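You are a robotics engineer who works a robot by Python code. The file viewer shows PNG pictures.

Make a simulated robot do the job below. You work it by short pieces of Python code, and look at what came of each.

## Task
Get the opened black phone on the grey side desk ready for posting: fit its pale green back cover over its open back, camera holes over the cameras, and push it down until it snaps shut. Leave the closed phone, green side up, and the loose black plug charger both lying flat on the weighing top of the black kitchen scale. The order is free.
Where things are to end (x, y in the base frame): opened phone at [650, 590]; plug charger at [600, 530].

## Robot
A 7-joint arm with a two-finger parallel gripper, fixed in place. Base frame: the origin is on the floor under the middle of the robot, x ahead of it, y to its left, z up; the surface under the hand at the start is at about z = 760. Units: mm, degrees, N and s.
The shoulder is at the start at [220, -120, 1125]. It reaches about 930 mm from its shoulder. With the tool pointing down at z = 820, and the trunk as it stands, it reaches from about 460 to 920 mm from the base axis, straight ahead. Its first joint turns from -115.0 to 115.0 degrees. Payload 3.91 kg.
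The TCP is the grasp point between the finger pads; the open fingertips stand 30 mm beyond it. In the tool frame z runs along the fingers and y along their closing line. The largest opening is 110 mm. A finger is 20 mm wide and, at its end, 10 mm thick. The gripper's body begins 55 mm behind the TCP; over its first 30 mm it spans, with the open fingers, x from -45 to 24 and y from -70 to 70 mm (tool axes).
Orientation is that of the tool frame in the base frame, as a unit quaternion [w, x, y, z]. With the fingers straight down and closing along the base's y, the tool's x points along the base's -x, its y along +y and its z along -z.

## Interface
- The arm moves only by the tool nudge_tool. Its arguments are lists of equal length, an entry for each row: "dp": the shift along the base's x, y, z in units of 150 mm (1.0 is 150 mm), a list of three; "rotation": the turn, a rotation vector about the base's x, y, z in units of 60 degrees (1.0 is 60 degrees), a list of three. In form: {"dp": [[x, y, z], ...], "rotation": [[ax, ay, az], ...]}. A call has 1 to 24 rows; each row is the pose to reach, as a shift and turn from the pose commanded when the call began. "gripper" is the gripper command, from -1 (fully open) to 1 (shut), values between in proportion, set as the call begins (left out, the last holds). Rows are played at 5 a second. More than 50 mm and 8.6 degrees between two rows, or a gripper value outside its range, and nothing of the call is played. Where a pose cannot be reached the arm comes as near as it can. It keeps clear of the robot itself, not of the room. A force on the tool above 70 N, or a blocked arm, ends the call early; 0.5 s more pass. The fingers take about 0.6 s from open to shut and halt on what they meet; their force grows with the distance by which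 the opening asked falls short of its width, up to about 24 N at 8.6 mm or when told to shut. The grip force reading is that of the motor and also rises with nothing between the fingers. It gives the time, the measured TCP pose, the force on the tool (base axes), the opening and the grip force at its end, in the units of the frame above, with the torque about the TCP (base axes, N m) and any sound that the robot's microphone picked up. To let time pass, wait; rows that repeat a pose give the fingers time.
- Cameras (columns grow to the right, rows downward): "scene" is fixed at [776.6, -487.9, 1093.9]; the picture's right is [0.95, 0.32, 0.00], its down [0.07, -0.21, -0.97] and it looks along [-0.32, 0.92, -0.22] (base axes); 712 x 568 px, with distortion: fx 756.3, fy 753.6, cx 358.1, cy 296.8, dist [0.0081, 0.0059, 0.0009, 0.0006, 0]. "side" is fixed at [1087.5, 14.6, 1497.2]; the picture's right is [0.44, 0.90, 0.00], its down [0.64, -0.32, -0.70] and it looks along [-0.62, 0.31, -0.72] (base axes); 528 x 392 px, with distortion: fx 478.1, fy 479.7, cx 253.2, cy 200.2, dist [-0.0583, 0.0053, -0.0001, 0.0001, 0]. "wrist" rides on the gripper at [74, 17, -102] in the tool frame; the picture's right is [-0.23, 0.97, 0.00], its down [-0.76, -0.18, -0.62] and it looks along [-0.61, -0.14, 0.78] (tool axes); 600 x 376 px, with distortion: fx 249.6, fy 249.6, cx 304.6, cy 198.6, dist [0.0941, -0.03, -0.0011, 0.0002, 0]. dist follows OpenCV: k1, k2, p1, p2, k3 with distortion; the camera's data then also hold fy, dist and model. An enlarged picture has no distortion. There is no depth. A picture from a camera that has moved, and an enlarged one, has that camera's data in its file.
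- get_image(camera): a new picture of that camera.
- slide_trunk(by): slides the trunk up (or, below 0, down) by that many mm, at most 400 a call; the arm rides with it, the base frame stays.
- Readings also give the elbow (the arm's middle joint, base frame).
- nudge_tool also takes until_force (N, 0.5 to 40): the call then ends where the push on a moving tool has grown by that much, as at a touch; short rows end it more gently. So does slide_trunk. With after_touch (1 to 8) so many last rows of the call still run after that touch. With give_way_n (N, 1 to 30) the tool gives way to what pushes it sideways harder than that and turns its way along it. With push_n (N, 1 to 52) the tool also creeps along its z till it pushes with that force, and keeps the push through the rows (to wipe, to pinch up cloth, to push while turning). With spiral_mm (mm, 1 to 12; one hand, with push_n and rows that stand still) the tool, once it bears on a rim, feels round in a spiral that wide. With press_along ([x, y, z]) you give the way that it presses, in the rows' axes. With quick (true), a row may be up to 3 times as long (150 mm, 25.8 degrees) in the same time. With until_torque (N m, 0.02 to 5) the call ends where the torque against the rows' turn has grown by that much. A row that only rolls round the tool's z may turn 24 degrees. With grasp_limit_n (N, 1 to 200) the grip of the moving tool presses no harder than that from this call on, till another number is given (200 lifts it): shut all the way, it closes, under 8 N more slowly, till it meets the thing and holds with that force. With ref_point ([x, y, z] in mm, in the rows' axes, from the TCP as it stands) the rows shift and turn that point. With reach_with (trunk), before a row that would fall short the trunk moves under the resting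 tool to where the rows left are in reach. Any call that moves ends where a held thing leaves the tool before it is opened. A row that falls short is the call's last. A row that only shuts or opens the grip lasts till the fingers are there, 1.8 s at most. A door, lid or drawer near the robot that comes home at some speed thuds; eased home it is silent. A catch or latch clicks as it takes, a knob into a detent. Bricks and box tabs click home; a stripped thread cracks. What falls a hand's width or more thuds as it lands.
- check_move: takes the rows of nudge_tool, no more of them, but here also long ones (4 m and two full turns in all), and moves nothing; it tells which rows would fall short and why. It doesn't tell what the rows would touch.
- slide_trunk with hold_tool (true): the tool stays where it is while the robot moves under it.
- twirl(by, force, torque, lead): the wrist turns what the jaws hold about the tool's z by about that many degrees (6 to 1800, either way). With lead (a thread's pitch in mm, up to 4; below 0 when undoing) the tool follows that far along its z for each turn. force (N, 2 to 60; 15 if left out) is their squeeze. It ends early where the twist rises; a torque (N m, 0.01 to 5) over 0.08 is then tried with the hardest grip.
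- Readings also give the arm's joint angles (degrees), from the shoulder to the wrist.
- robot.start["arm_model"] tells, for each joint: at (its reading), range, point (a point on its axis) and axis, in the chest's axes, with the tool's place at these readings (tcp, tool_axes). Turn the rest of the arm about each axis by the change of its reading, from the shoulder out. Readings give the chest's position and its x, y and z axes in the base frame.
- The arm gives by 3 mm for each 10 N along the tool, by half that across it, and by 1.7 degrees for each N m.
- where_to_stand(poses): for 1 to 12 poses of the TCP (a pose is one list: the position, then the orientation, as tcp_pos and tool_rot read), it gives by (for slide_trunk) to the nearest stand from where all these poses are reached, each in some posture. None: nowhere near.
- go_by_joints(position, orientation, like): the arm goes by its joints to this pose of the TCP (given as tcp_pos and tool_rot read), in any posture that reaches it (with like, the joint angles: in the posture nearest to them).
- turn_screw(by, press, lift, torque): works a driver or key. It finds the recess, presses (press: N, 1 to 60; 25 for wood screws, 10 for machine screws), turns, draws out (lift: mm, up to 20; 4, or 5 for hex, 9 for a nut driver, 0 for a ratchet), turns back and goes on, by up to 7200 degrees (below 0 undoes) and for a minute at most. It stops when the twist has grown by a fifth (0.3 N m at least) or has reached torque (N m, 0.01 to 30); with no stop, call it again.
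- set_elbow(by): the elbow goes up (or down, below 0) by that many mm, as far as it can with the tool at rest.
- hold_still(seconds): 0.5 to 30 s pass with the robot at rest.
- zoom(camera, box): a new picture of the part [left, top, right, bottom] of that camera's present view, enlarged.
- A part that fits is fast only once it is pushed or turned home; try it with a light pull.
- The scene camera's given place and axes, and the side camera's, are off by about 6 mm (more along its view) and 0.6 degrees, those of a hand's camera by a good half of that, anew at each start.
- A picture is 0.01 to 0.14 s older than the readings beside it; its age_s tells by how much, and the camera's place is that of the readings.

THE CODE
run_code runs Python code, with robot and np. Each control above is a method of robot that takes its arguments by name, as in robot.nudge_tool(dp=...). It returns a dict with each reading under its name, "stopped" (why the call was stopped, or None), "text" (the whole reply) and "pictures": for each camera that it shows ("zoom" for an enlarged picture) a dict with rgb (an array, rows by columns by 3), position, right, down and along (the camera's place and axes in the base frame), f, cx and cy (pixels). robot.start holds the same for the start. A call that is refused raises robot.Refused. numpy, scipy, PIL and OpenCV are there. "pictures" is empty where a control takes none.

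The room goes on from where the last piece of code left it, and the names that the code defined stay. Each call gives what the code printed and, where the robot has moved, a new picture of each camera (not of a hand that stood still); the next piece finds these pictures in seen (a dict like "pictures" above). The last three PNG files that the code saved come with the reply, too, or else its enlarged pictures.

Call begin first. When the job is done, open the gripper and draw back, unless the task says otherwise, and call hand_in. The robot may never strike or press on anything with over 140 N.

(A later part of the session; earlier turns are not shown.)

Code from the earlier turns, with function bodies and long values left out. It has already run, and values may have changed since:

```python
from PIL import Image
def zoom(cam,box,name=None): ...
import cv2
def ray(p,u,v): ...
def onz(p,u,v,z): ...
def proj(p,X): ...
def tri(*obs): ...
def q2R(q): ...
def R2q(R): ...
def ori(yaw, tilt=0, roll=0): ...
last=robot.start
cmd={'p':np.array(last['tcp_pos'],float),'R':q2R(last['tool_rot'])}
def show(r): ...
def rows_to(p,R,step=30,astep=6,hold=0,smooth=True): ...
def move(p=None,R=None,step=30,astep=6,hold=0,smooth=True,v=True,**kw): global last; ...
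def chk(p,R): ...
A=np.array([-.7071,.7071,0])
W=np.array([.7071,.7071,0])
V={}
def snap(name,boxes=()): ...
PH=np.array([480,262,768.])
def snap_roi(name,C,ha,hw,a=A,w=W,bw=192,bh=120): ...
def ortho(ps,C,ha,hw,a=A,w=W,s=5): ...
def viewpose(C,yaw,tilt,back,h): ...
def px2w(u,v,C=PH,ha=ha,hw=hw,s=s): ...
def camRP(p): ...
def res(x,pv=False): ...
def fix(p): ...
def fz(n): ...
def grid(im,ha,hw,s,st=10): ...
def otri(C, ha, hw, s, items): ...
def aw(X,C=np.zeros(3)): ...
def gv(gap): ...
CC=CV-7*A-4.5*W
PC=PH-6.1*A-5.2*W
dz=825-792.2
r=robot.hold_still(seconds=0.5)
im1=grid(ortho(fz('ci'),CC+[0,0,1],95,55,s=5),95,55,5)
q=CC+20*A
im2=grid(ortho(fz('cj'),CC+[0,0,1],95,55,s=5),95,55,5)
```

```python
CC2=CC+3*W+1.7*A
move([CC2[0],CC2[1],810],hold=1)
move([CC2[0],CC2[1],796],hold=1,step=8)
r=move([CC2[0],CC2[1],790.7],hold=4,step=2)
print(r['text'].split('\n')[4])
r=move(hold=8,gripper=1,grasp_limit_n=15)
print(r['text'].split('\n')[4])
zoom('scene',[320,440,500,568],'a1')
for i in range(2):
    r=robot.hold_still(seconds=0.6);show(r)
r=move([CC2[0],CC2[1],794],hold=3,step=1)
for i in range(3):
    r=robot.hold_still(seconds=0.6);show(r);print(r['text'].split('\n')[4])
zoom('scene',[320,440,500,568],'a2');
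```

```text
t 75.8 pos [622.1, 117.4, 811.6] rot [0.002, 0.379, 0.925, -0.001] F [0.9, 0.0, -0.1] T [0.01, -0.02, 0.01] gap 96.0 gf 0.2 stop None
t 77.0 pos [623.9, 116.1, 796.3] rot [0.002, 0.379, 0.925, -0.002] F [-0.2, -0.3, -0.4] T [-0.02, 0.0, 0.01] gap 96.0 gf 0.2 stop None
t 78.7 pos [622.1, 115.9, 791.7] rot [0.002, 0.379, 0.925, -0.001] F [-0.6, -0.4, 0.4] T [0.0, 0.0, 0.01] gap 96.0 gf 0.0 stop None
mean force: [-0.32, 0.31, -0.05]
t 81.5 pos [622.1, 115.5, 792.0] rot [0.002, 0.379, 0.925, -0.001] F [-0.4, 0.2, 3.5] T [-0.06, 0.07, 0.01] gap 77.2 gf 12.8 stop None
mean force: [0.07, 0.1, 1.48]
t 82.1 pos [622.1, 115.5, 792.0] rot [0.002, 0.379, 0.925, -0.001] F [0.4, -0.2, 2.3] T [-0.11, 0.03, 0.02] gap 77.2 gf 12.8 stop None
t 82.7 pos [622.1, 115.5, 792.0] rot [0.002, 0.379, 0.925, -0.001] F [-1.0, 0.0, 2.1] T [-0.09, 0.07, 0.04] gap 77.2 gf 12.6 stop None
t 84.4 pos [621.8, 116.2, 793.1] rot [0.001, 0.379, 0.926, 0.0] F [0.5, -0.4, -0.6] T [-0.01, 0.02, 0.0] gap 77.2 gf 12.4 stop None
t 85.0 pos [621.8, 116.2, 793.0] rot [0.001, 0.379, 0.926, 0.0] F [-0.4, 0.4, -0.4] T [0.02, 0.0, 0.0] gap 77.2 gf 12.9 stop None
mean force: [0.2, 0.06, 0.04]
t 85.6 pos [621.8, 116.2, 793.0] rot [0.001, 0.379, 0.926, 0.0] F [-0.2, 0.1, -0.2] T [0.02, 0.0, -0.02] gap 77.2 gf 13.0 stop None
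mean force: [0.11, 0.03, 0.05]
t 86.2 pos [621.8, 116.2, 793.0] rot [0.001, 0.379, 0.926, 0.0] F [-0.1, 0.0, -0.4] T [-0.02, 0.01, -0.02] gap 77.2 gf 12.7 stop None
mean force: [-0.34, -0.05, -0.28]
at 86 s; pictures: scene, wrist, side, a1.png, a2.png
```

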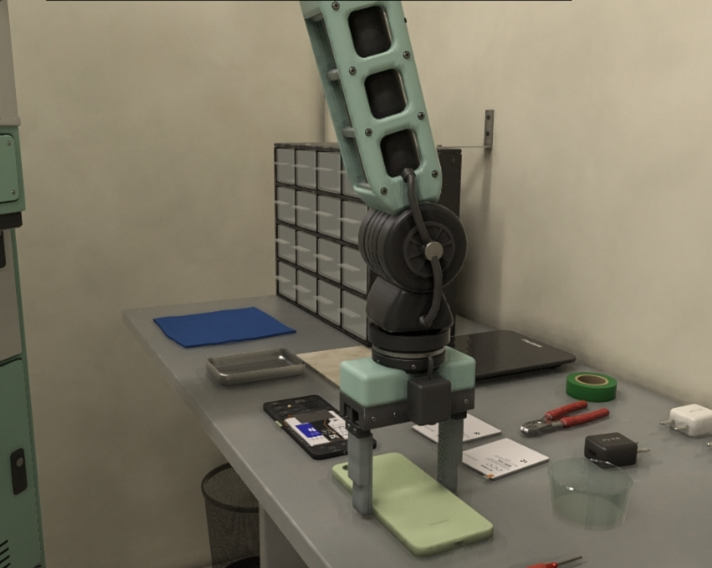

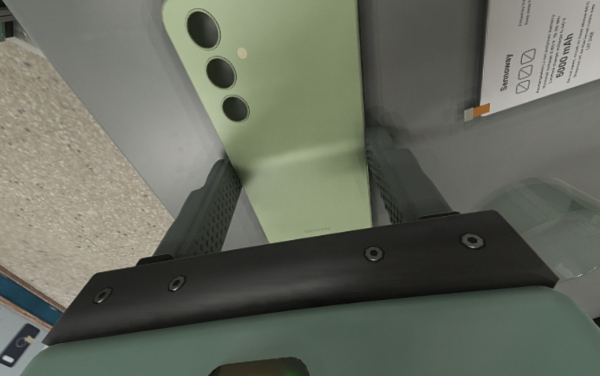

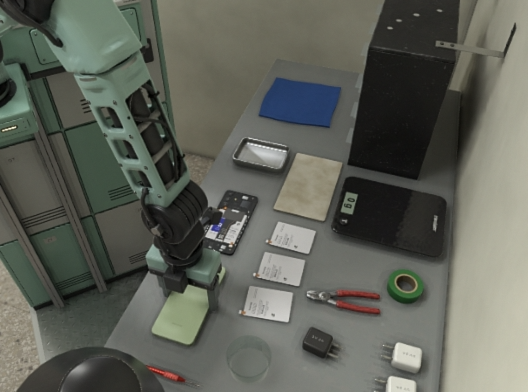

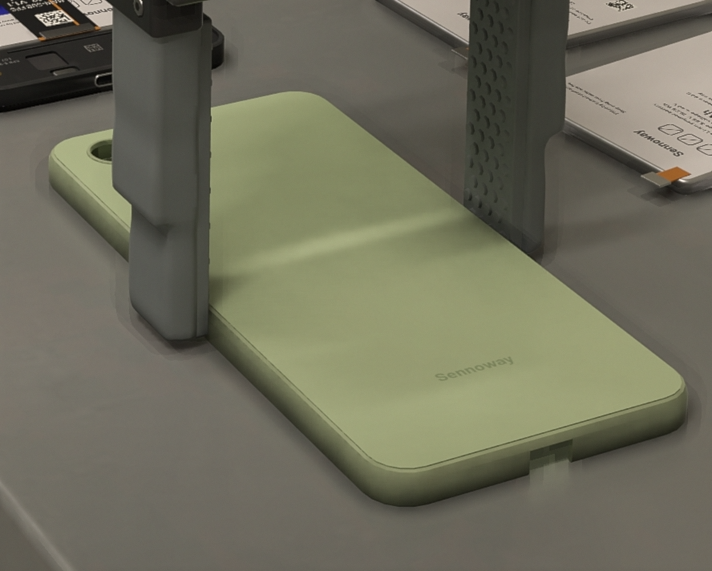

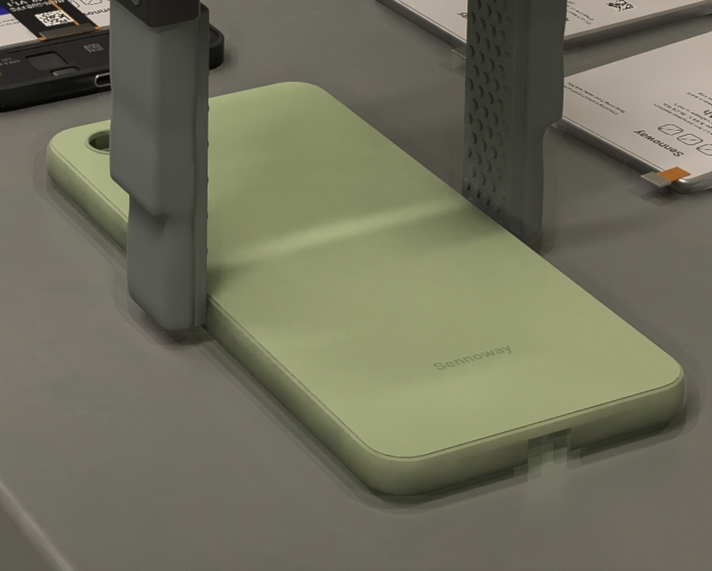

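```python
def track_init():
    global TR
    TR={}
    for k,b in dict(top=[170,0,290,75],logo=[270,195,370,257]).items():
        p=robot.zoom(camera='wrist',box=b)['pictures']['zoom'];TR[k]=(b,p)
def track():
    out={}
    for k,(b,p0) in TR.items():
        p=robot.zoom(camera='wrist',box=b)['pictures']['zoom']
        g0=cv2.cvtColor(p0['rgb'],cv2.COLOR_RGB2GRAY).astype(np.float32);g=cv2.cvtColor(p['rgb'],cv2.COLOR_RGB2GRAY).astype(np.float32)
        hp=lambda x:cv2.GaussianBlur(x,(0,0),1.5)-cv2.GaussianBlur(x,(0,0),8)
        g0=hp(g0);g=hp(g)
        X=np.array({'top':[242,52],'logo':[318,229]}[k],float)
        o,d=ray(last_full,*X);dd=np.array([d@last_full['right'],d@last_full['down'],d@last_full['along']])
        u=int(p0['cx']+p0['f']*dd[0]/dd[2]);v=int(p0['cy']+p0['f']*dd[1]/dd[2])
        hx,hy=(40,40) if k=='top' else (80,18)
        T=g0[v-hy:v+hy,u-hx:u+hx];Rr=cv2.matchTemplate(g,T,cv2.TM_CCOEFF_NORMED);_,mx,_,(x,y)=cv2.minMaxLoc(Rr)
        out[k]=(x+hx-u,y+hy-v,round(mx,2))
    return out
last_full=robot.get_image(camera='wrist')['pictures']['wrist']
track_init();print(track())
for z in (799,806,815):
    r=move([CC2[0],CC2[1],z],hold=1,step=1.5);print(track())
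    if r['grasp_force']<5: break
zoom('scene',[320,410,500,548],'a2');
```

```text
{'top': (0, 0, 1.0), 'logo': (0, 0, 1.0)}
t 87.5 pos [622.5, 115.3, 798.6] rot [0.001, 0.379, 0.926, 0.0] F [-0.6, -0.3, 0.4] T [0.02, 0.01, -0.01] gap 77.2 gf 12.4 stop None
{'top': (0, 0, 1.0), 'logo': (0, 0, 1.0)}
t 89.2 pos [622.1, 115.6, 807.0] rot [0.001, 0.379, 0.926, 0.0] F [-0.2, 1.3, -0.5] T [-0.01, 0.01, 0.0] gap 77.2 gf 13.5 stop None
{'top': (0, 0, 1.0), 'logo': (0, 0, 1.0)}
t 91.6 pos [623.7, 114.8, 816.4] rot [0.001, 0.379, 0.926, 0.0] F [0.5, 0.5, -0.6] T [-0.02, 0.0, 0.01] gap 77.2 gf 13.0 stop None
{'top': (0, 0, 1.0), 'logo': (0, 0, 1.0)}
at 92 s; pictures: scene, wrist, side, a2.png
```

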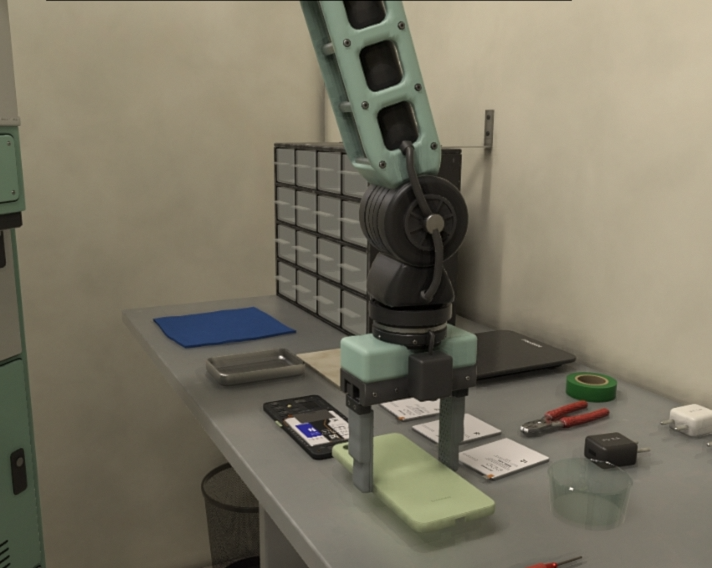

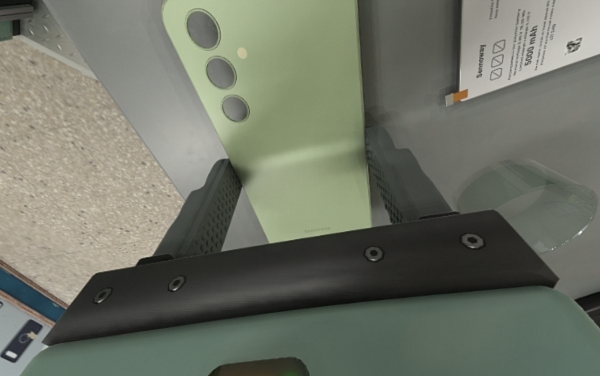

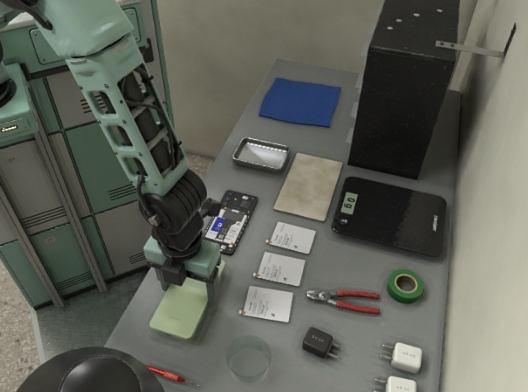

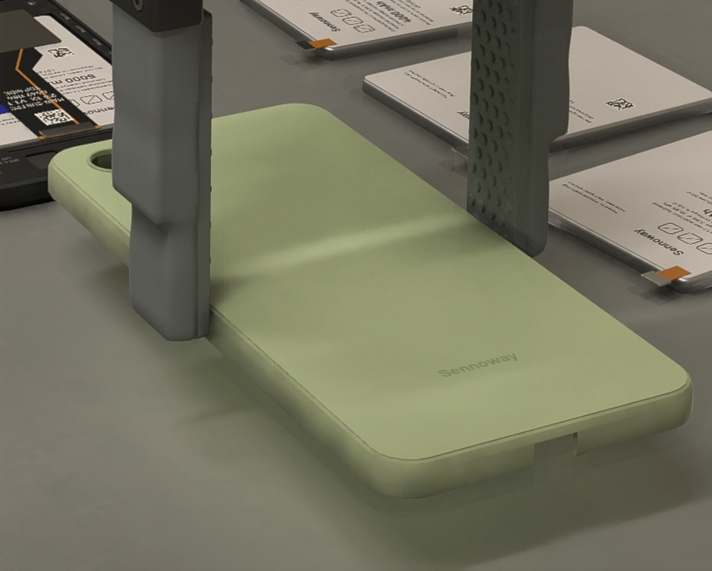

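```python
q=PC+45*W
mid=(cmd['p']+np.array([q[0],q[1],815]))/2
r=move(mid,step=6,hold=1);print(track())
assert r['grasp_force']>5
r=move([q[0],q[1],815],step=6,hold=3);print(track())
snap_roi('m1',PC+20*W,92,70)
dz=815-791.0
Image.fromarray(np.hstack([grid(ortho(fz('m1'),q+[0,0,1+dz],95,50,s=5),95,50,5),grid(ortho(fz('m1'),PC,95,50,s=5),95,50,5),grid(ortho(fz('pi'),PC,95,50,s=5),95,50,5)])).save('o1.png')
```

```text
t 96.5 pos [567.2, 200.4, 815.2] rot [0.001, 0.379, 0.926, 0.0] F [0.0, -0.4, -1.0] T [-0.02, -0.02, -0.03] gap 77.2 gf 13.0 stop None
{'top': (0, 0, 1.0), 'logo': (0, 0, 0.99)}
t 101.4 pos [511.3, 287.2, 815.6] rot [0.001, 0.379, 0.926, 0.0] F [-0.2, 0.0, -0.6] T [-0.03, 0.03, 0.0] gap 77.2 gf 12.6 stop None
{'top': (0, 0, 0.99), 'logo': (0, 0, 1.0)}
at 101 s; pictures: scene, wrist, side, o1.png
```

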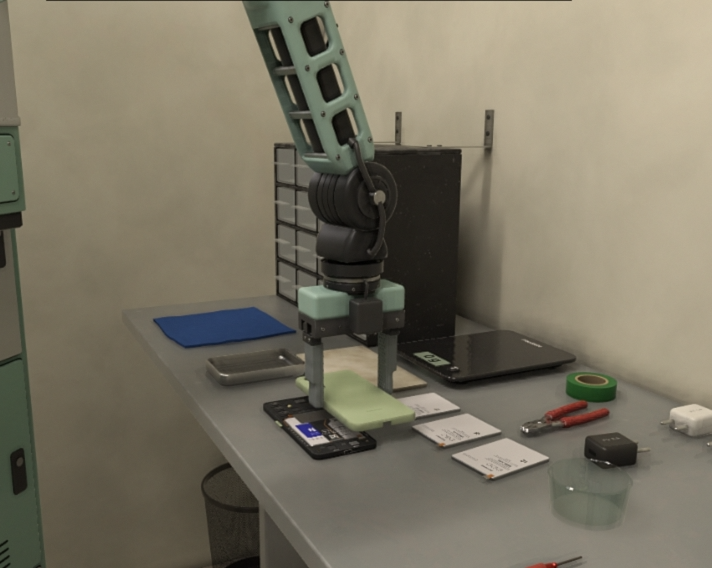

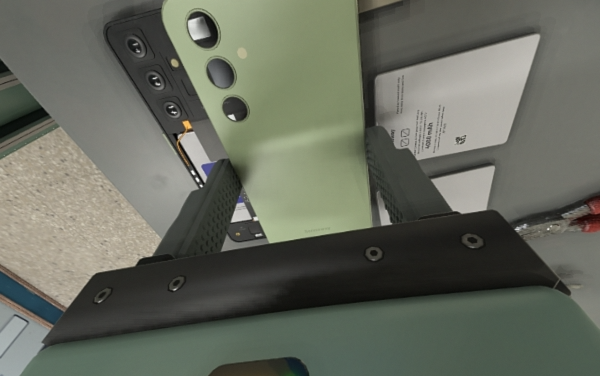

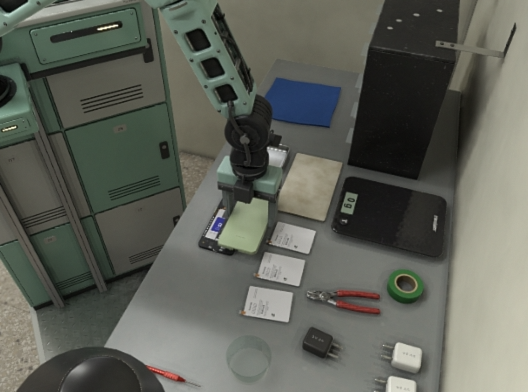

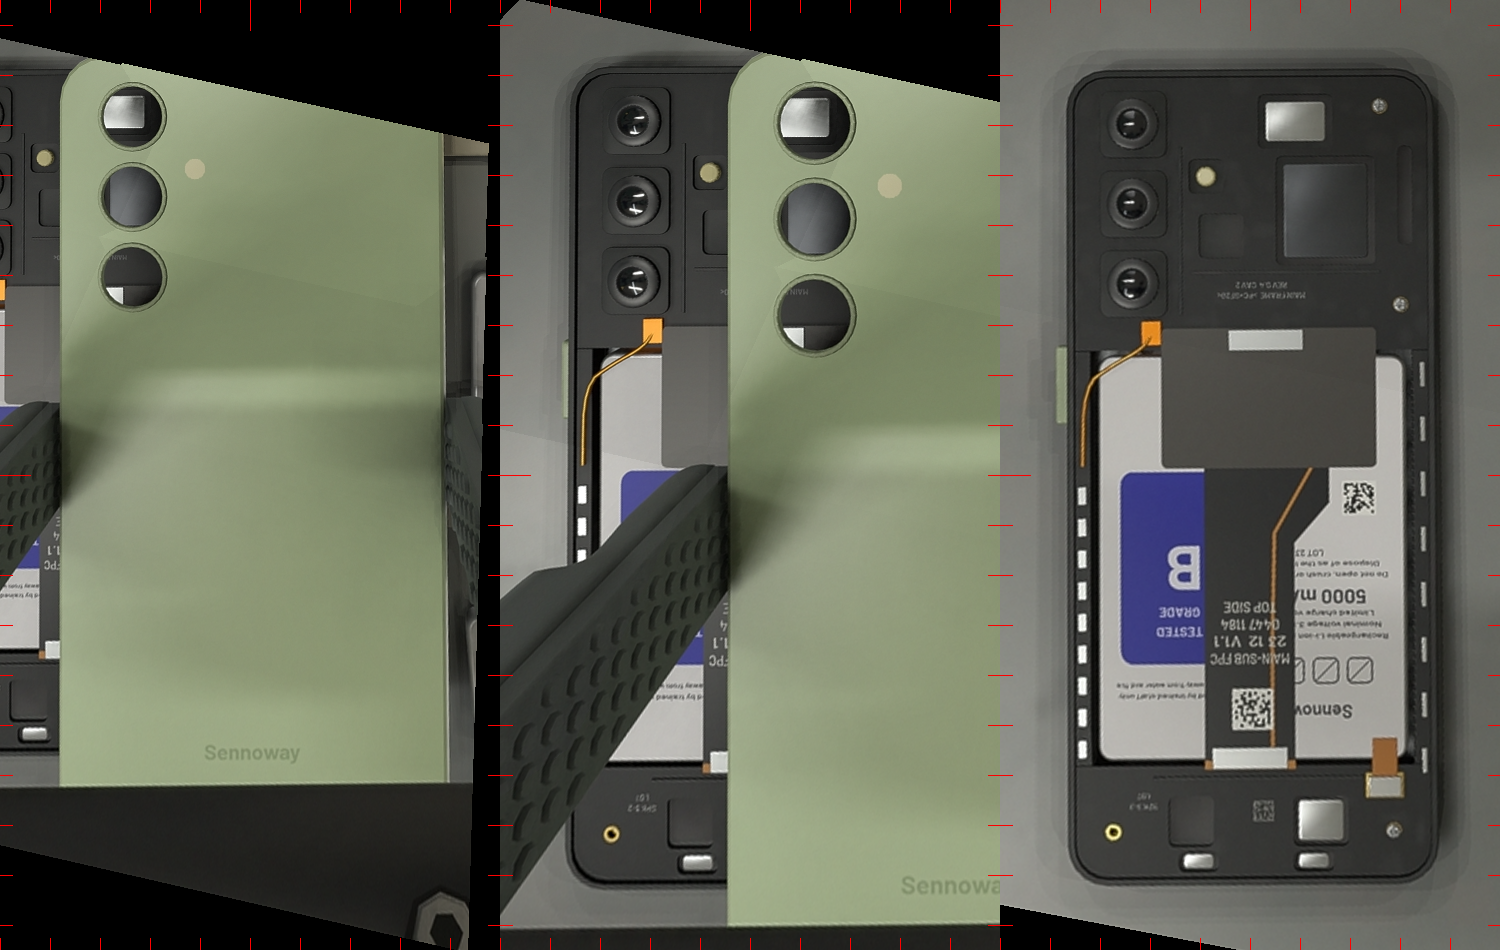

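```python
q=PC-0.8*A+0.2*W
r=move([q[0],q[1],815],step=6,hold=1)
r=move([q[0],q[1],804],step=2,hold=3);print(track())
def holes(name,zc):
    p=robot.zoom(camera='wrist',box=[130,0,330,126])['pictures']['zoom']
    V[name]=dict(z=[p],tcp=np.array(last['tcp_pos']),rot=last['tool_rot'])
    C=PC+54*A-20*W
    a=grid(ortho([fix(p)],C+[0,0,zc-768],34,24,s=12),34,24,12,st=5)
    b=grid(ortho([fix(p)],C+[0,0,1],34,24,s=12),34,24,12,st=5)
    Image.fromarray(np.hstack([a,b])).save('h.png')
holes('h1',769+13)
zoom('scene',[250,370,390,470],'a1');zoom('side',[180,170,280,265],'a2');
```

```text
t 104.3 pos [480.3, 254.5, 815.2] rot [0.001, 0.379, 0.926, 0.0] F [0.5, -0.1, 0.5] T [0.01, -0.01, 0.0] gap 77.2 gf 12.8 stop None
t 106.7 pos [479.8, 254.5, 805.6] rot [0.001, 0.379, 0.926, 0.0] F [0.5, 0.1, -0.5] T [-0.01, 0.03, -0.01] gap 77.2 gf 13.2 stop None
{'top': (0, 0, 0.99), 'logo': (0, 0, 0.99)}
at 107 s; pictures: scene, wrist, side, h.png, a1.png, a2.png
```

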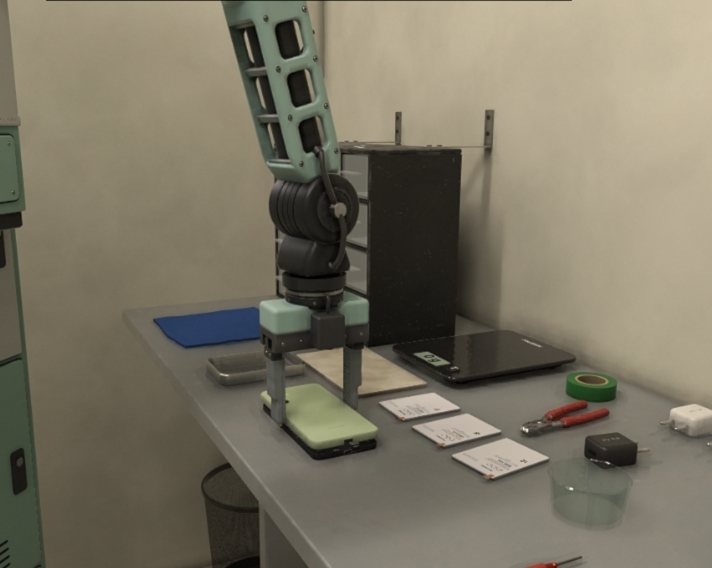

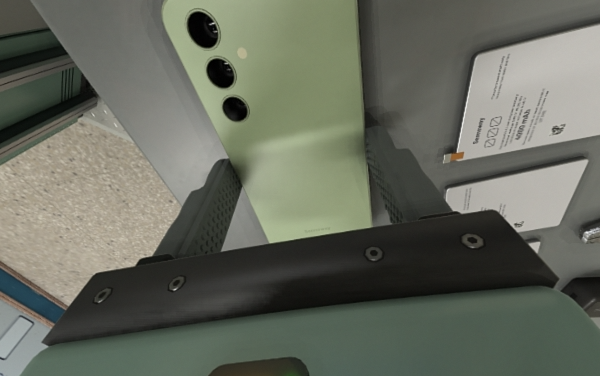

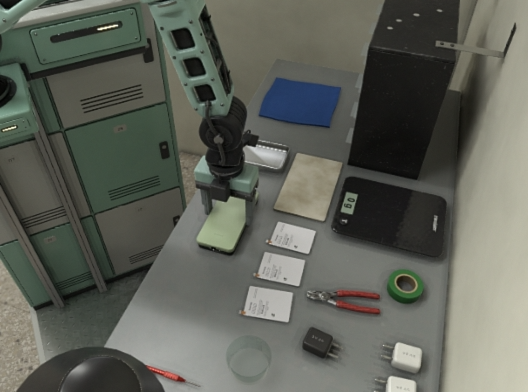

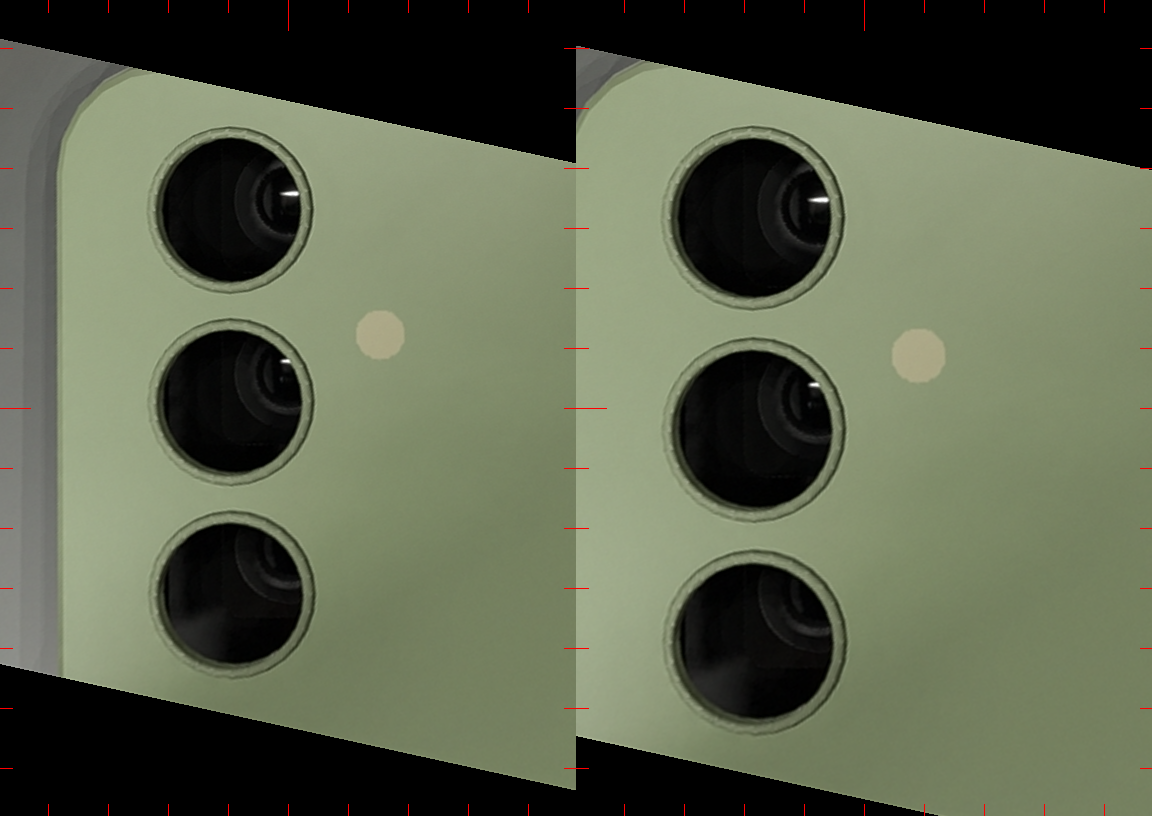

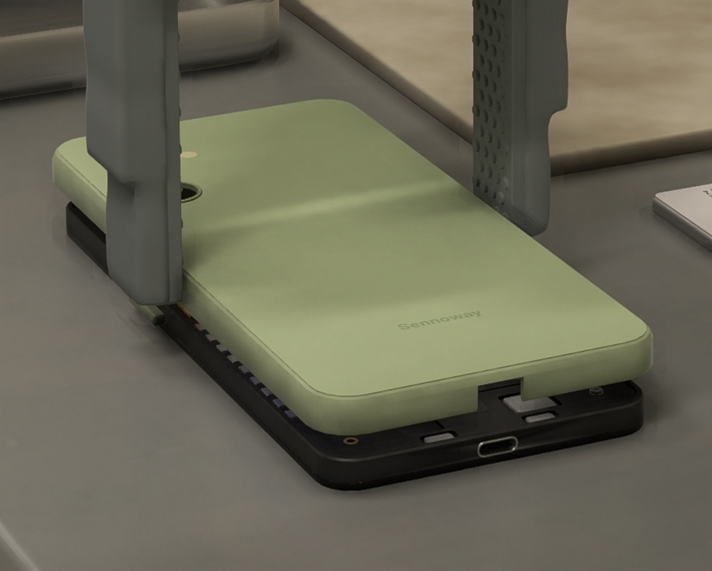

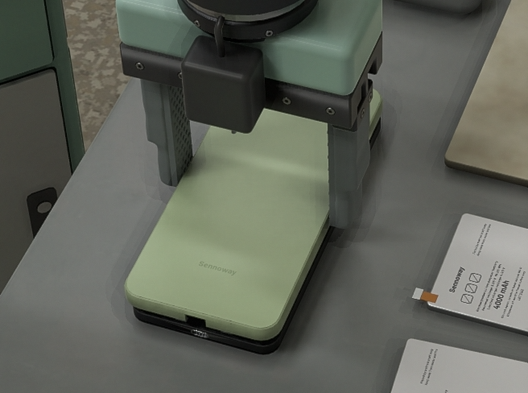

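```python
q=PC-0.8*A+0.6*W
r=move([q[0],q[1],800.5],step=1,hold=3);print(track())
holes('h2',769+9.5)
zoom('scene',[250,370,390,470],'a1');zoom('side',[190,200,260,262],'a2');
```

```text
t 108.6 pos [480.8, 255.6, 801.5] rot [0.001, 0.379, 0.926, 0.0] F [-1.0, -0.4, -1.1] T [0.01, 0.0, 0.02] gap 77.2 gf 12.5 stop None
{'top': (0, 0, 0.99), 'logo': (0, 0, 0.99)}
at 109 s; pictures: scene, wrist, side, h.png, a1.png, a2.png
```

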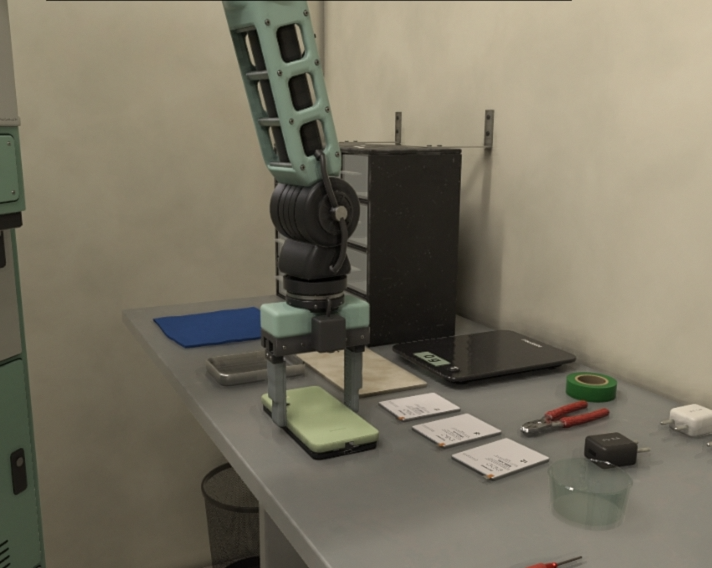

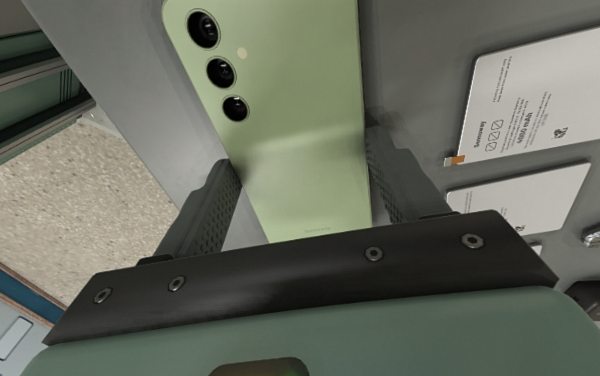

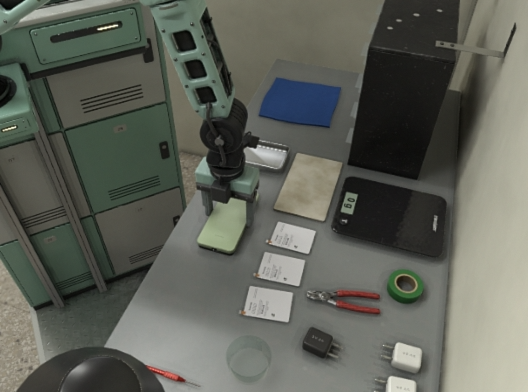

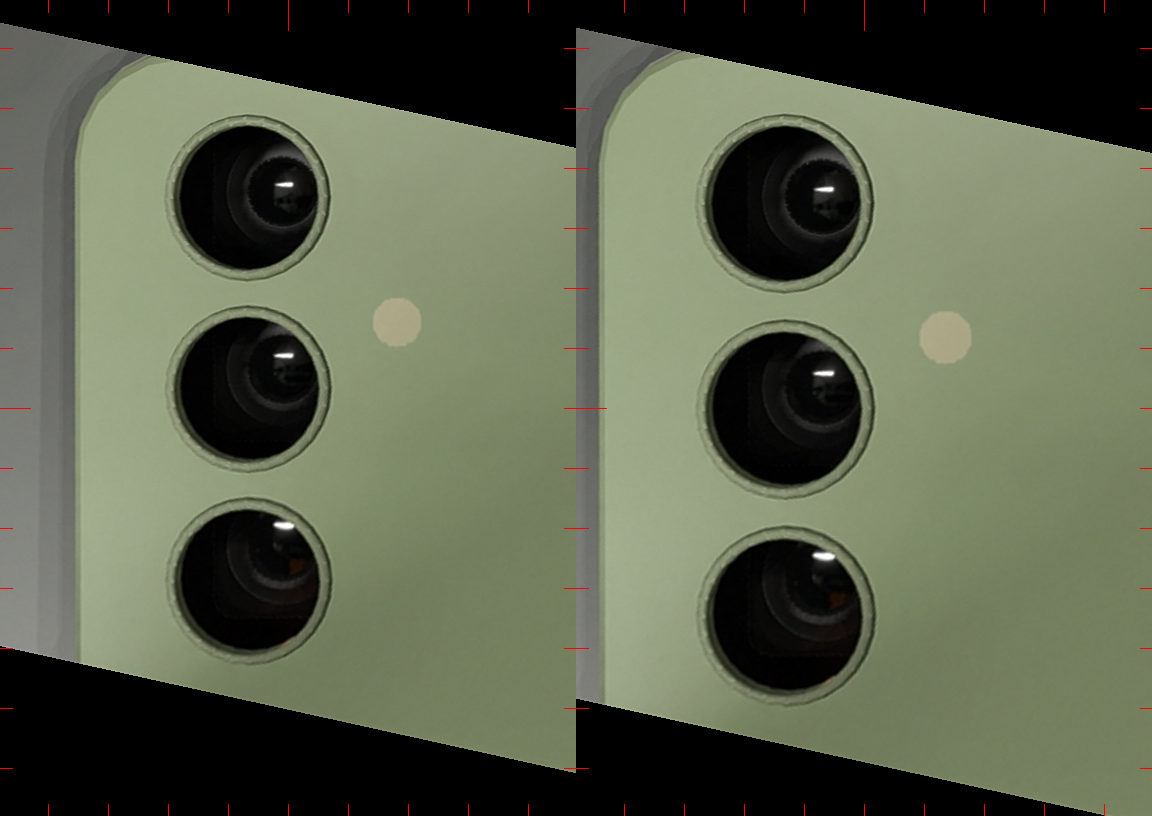

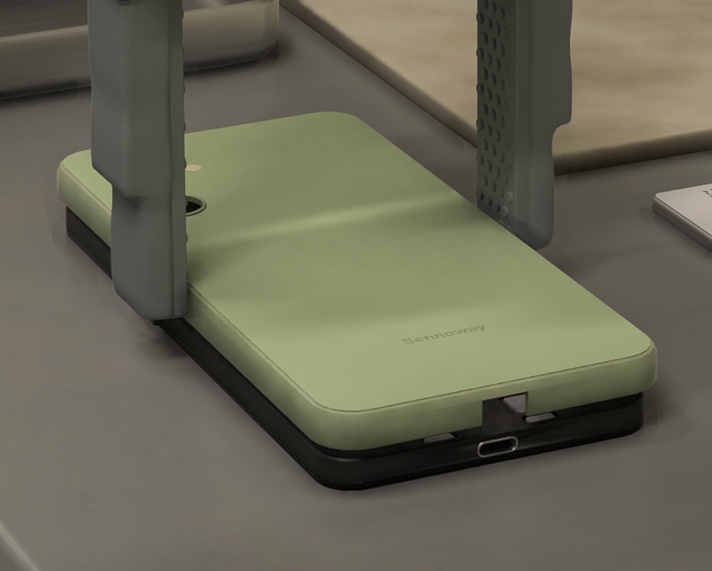

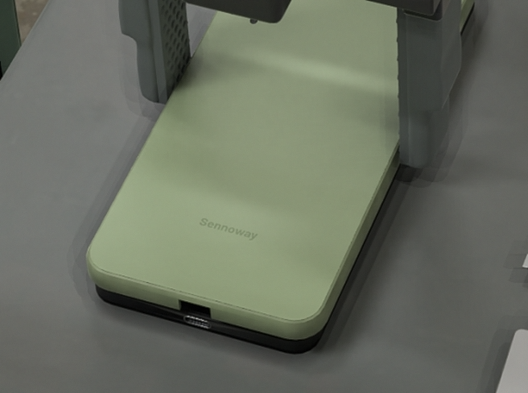

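```python
q=PC-0.75*A+0.2*W
r=move([q[0],q[1],799.8],step=1,hold=2)
zoom('scene',[250,370,390,470],'a1')
r=move([q[0],q[1],790],step=0.45,smooth=False,until_force=3)
print(track())
holes('h3',769+4)
zoom('scene',[250,370,390,470],'a2');
```

```text
t 109.5 pos [479.6, 254.8, 799.4] rot [0.001, 0.379, 0.926, 0.0] F [0.0, 0.3, 0.2] T [0.01, 0.03, 0.0] gap 77.2 gf 13.1 stop None
RESYNC time: 113.6
tcp_pos: [478.6, 255.3, 796.0]
tool_rot: [0.001, 0.379, 0.926, 0.0]
contact_force: [0.5, 0.4, -0.5]
wrist_torque: [0.02, -0.03, -0.02]
finger_gap: 77.2
grasp_force: 12.7
joint angles: [-55.5, 54.0, 0.0, 111.1, -0.8, 14.8, 100.8]
elbow: [409.8, 152.5, 1317.5]
joints allow a turn about the tool's z of: [130.0, -330.0]
trunk travel left (down, up): [-699.0, 291.0]
chest position: [221.0, 0.9, 1124.0]
chest axes: [[1.0, 0.0, -0.0008], [0.0, 1.0, -0.0002], [0.0008, 0.0002, 1.0]]
stopped in row 18: the force on the tool changed by as much as was asked; the commanded pose now lies on the row's line, as far along as the tool got
t 113.6 pos [478.6, 255.3, 796.0] rot [0.001, 0.379, 0.926, 0.0] F [0.5, 0.4, -0.5] T [0.02, -0.03, -0.02] gap 77.2 gf 12.7 stop stopped in row 18: the force on the tool changed by as much as was asked; the commanded pose now lies on the row's line, as far along as the tool got
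{'top': (0, 0, 0.99), 'logo': (0, 0, 0.99)}
at 114 s; pictures: scene, wrist, side, a1.png, h.png, a2.png
```

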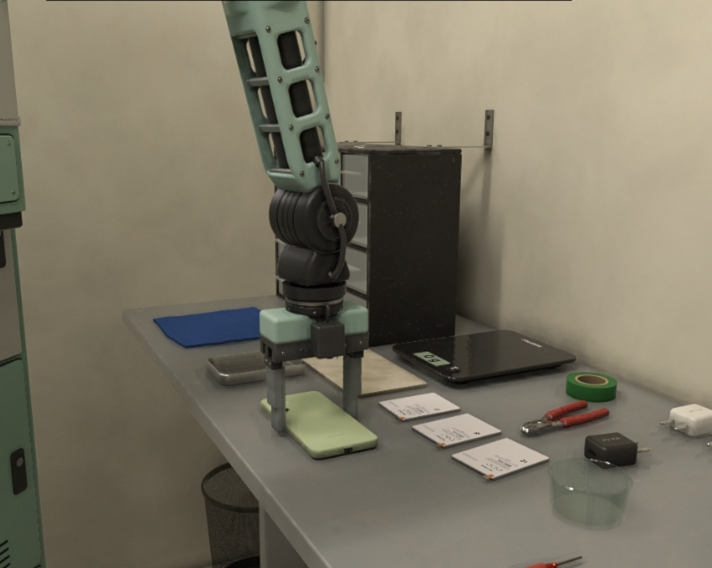

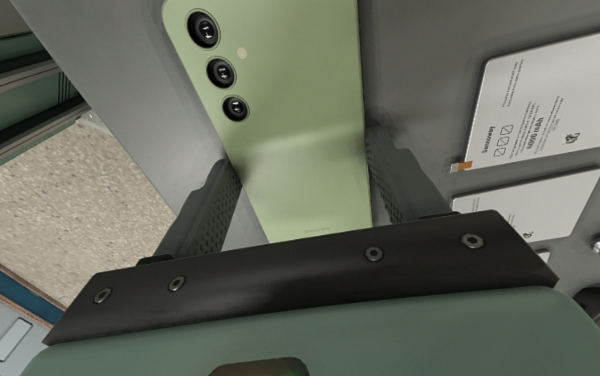

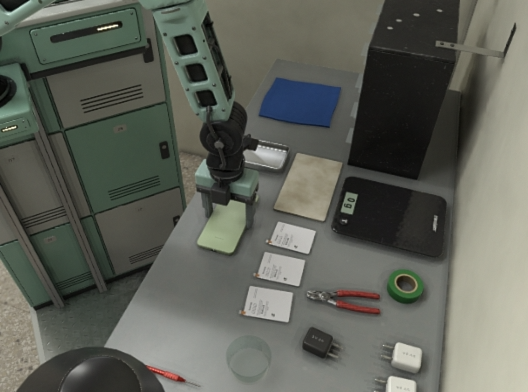

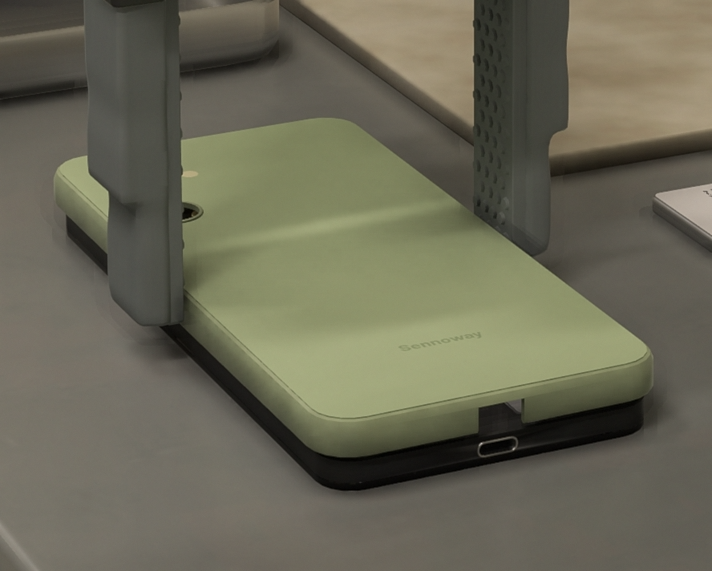

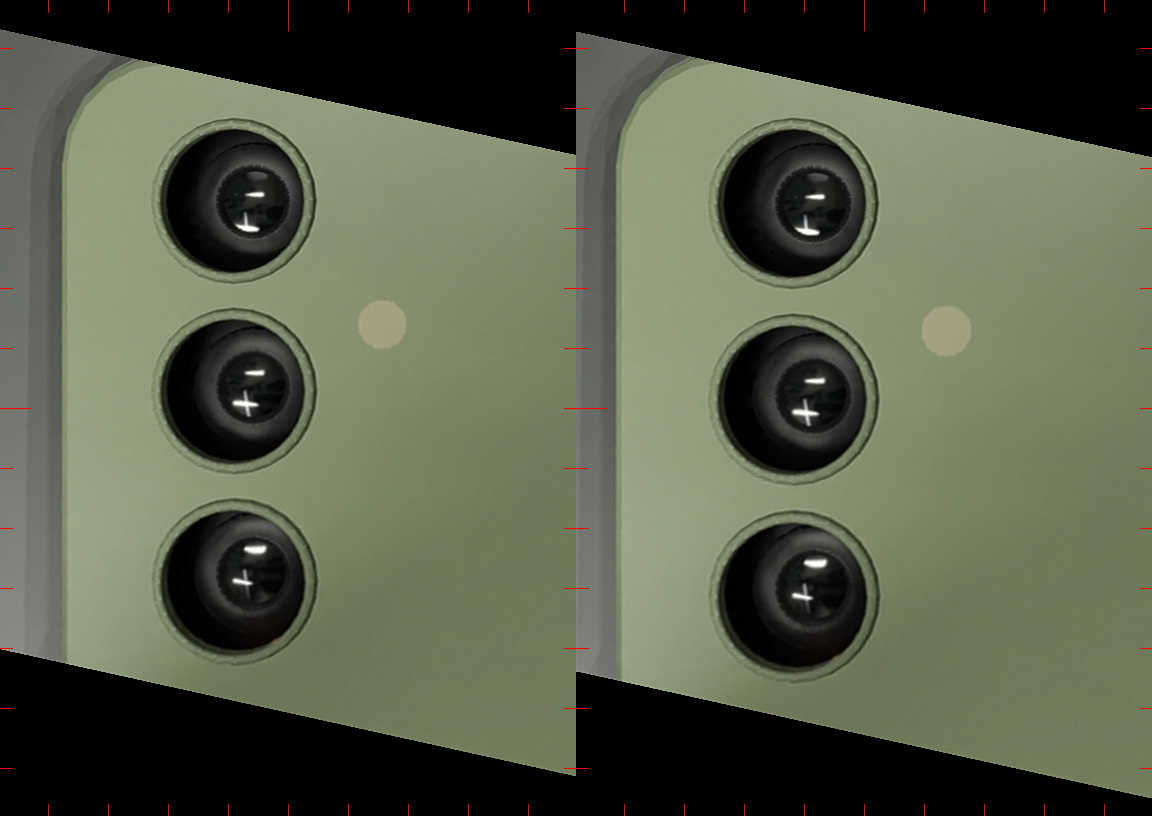

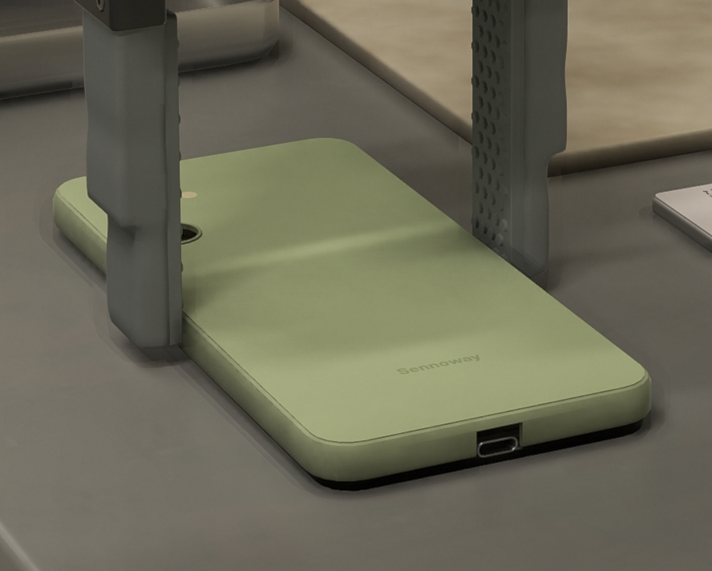

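```python
cmd['p']=np.array([q[0],q[1],795.0]);cmd['R']=ori(-44.7)
r=move([q[0],q[1],794.2],hold=3);print(r['text'].split('\n')[4])
r=move(hold=5,gripper=gv(94))
r=move([q[0],q[1],822],step=8,hold=1)
zoom('scene',[250,380,390,480],'a1')
snap_roi('k0',PC,92,45)
Image.fromarray(grid(ortho(fz('k0'),PC+[0,0,3],95,50,s=5),95,50,5)).save('o1.png')
r=move(hold=6,gripper=1,grasp_limit_n=200)
```

```text
t 114.4 pos [478.9, 255.4, 795.8] rot [0.0, 0.379, 0.926, 0.0] F [-1.5, -0.3, 0.8] T [-0.02, 0.09, -0.01] gap 77.2 gf 13.5 stop None
mean force: [-0.91, -0.31, 1.92]
t 116.2 pos [481.5, 255.7, 794.7] rot [0.001, 0.379, 0.925, -0.001] F [0.0, -0.4, -0.4] T [0.0, 0.0, -0.01] gap 94.1 gf 0.1 stop None
t 117.7 pos [479.6, 255.3, 821.4] rot [0.001, 0.378, 0.926, -0.001] F [0.2, 0.9, -0.2] T [0.03, 0.0, 0.02] gap 94.1 gf 0.1 stop None
t 120.5 pos [479.4, 255.7, 821.4] rot [0.002, 0.378, 0.926, 0.0] F [0.1, 0.1, 0.4] T [0.0, -0.01, 0.01] gap 0.2 gf 18.1 stop None
at 121 s; pictures: scene, wrist, side, a1.png, o1.png
```

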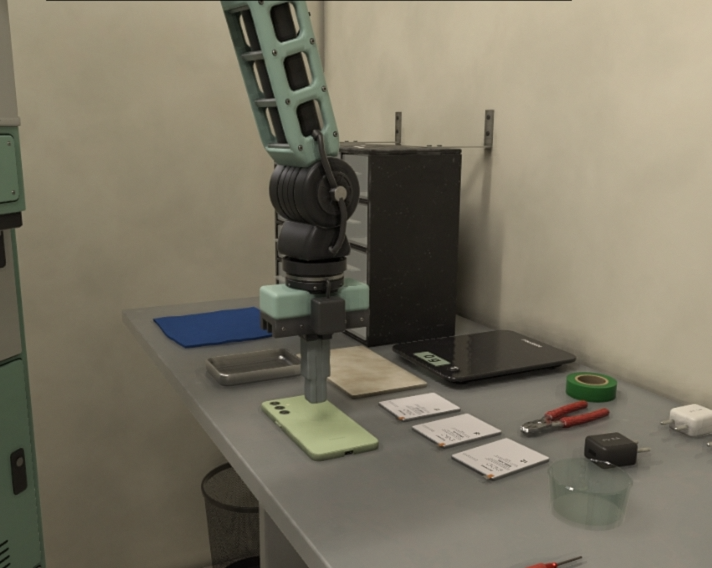

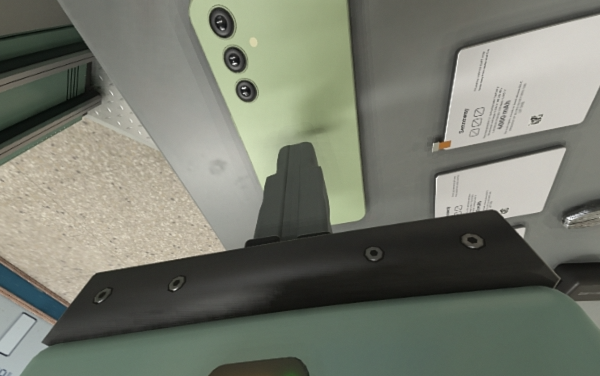

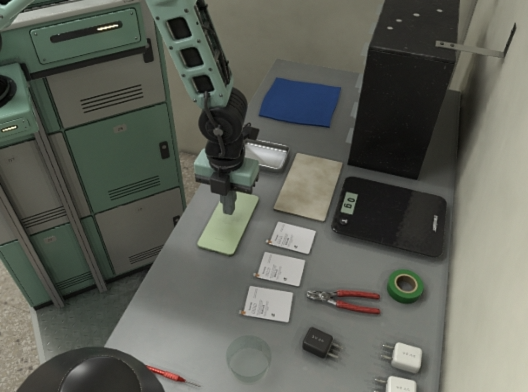

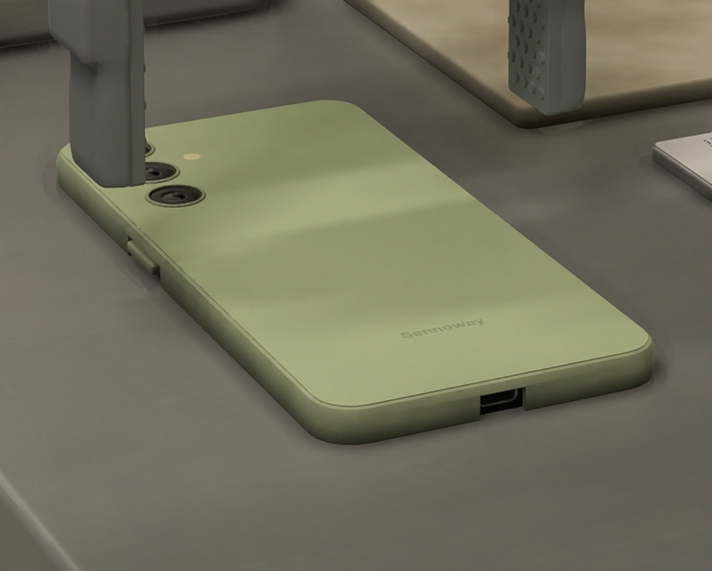

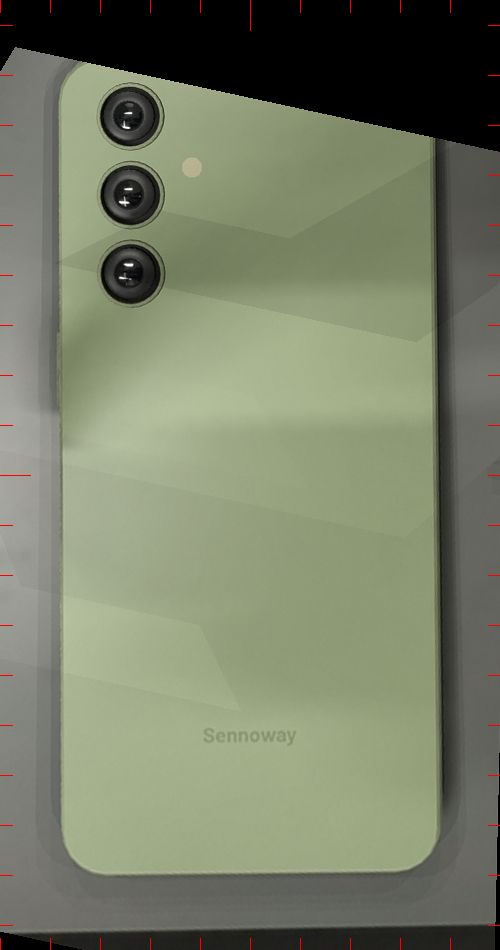

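```python
def extra(r):
    return [l for l in r['text'].split('\n') if not l.startswith(('time','tcp_pos','tool_rot','contact_force','wrist_torque','finger_gap','grasp_force','joint','elbow','trunk','chest'))]
def raw(p,R=None,n=10,hold=0,**kw):
    # linear rows; keeps the commanded x,y and orientation, no resync
    global last
    R=cmd['R'] if R is None else R
    dp=np.array(p,float)-cmd['p'];rv=(R*cmd['R'].inv()).as_rotvec(degrees=True)
    s=np.r_[np.arange(1,n+1)/n,np.ones(hold)]
    r=robot.nudge_tool(dp=[list(map(float,dp*t/150)) for t in s],rotation=[list(map(float,rv*t/60)) for t in s],**kw);last=r
    if not r['stopped']: cmd['p']=np.array(p,float);cmd['R']=R
    print(r['time'],r['tcp_pos'],r['contact_force'],r['finger_gap'],r['grasp_force'],extra(r))
    return r
move([PC[0],PC[1],806],step=6,hold=1)
for z in (802,800,798,796,794,792):
    r=raw([PC[0],PC[1],z],n=3,hold=3)
    if r['stopped'] or r['contact_force'][2]>30: break
zoom('scene',[250,380,390,480],'a2');
```

```text
t 122.0 pos [479.1, 255.6, 806.1] rot [0.002, 0.378, 0.926, 0.0] F [-0.1, 1.2, 0.0] T [0.0, -0.03, 0.02] gap 0.2 gf 17.7 stop None
123.3 [479.1, 254.6, 801.2] [-0.1, 0.5, -0.5] 0.2 18.1 ['mean force: [0.47, -0.21, -0.13]']
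124.6 [479.3, 255.1, 799.2] [0.0, -0.5, -0.4] 0.2 18.4 ['mean force: [-0.07, -0.06, 0.12]']
125.9 [479.9, 254.5, 797.6] [-1.7, -1.2, 3.4] 0.2 17.7 ['mean force: [-1.44, -1.0, 2.69]', 'heard: snap']
127.2 [480.0, 254.6, 797.6] [-2.5, -0.5, 7.3] 0.2 17.9 ['mean force: [-1.39, -1.07, 7.24]']
128.5 [480.1, 254.6, 797.5] [-1.9, -1.8, 13.6] 0.2 18.0 ['mean force: [-1.87, -1.82, 12.55]']
129.8 [480.2, 254.7, 797.4] [-3.9, -2.5, 18.4] 0.2 18.2 ['mean force: [-2.87, -2.55, 17.98]']
at 130 s; pictures: scene, wrist, side, a2.png
```

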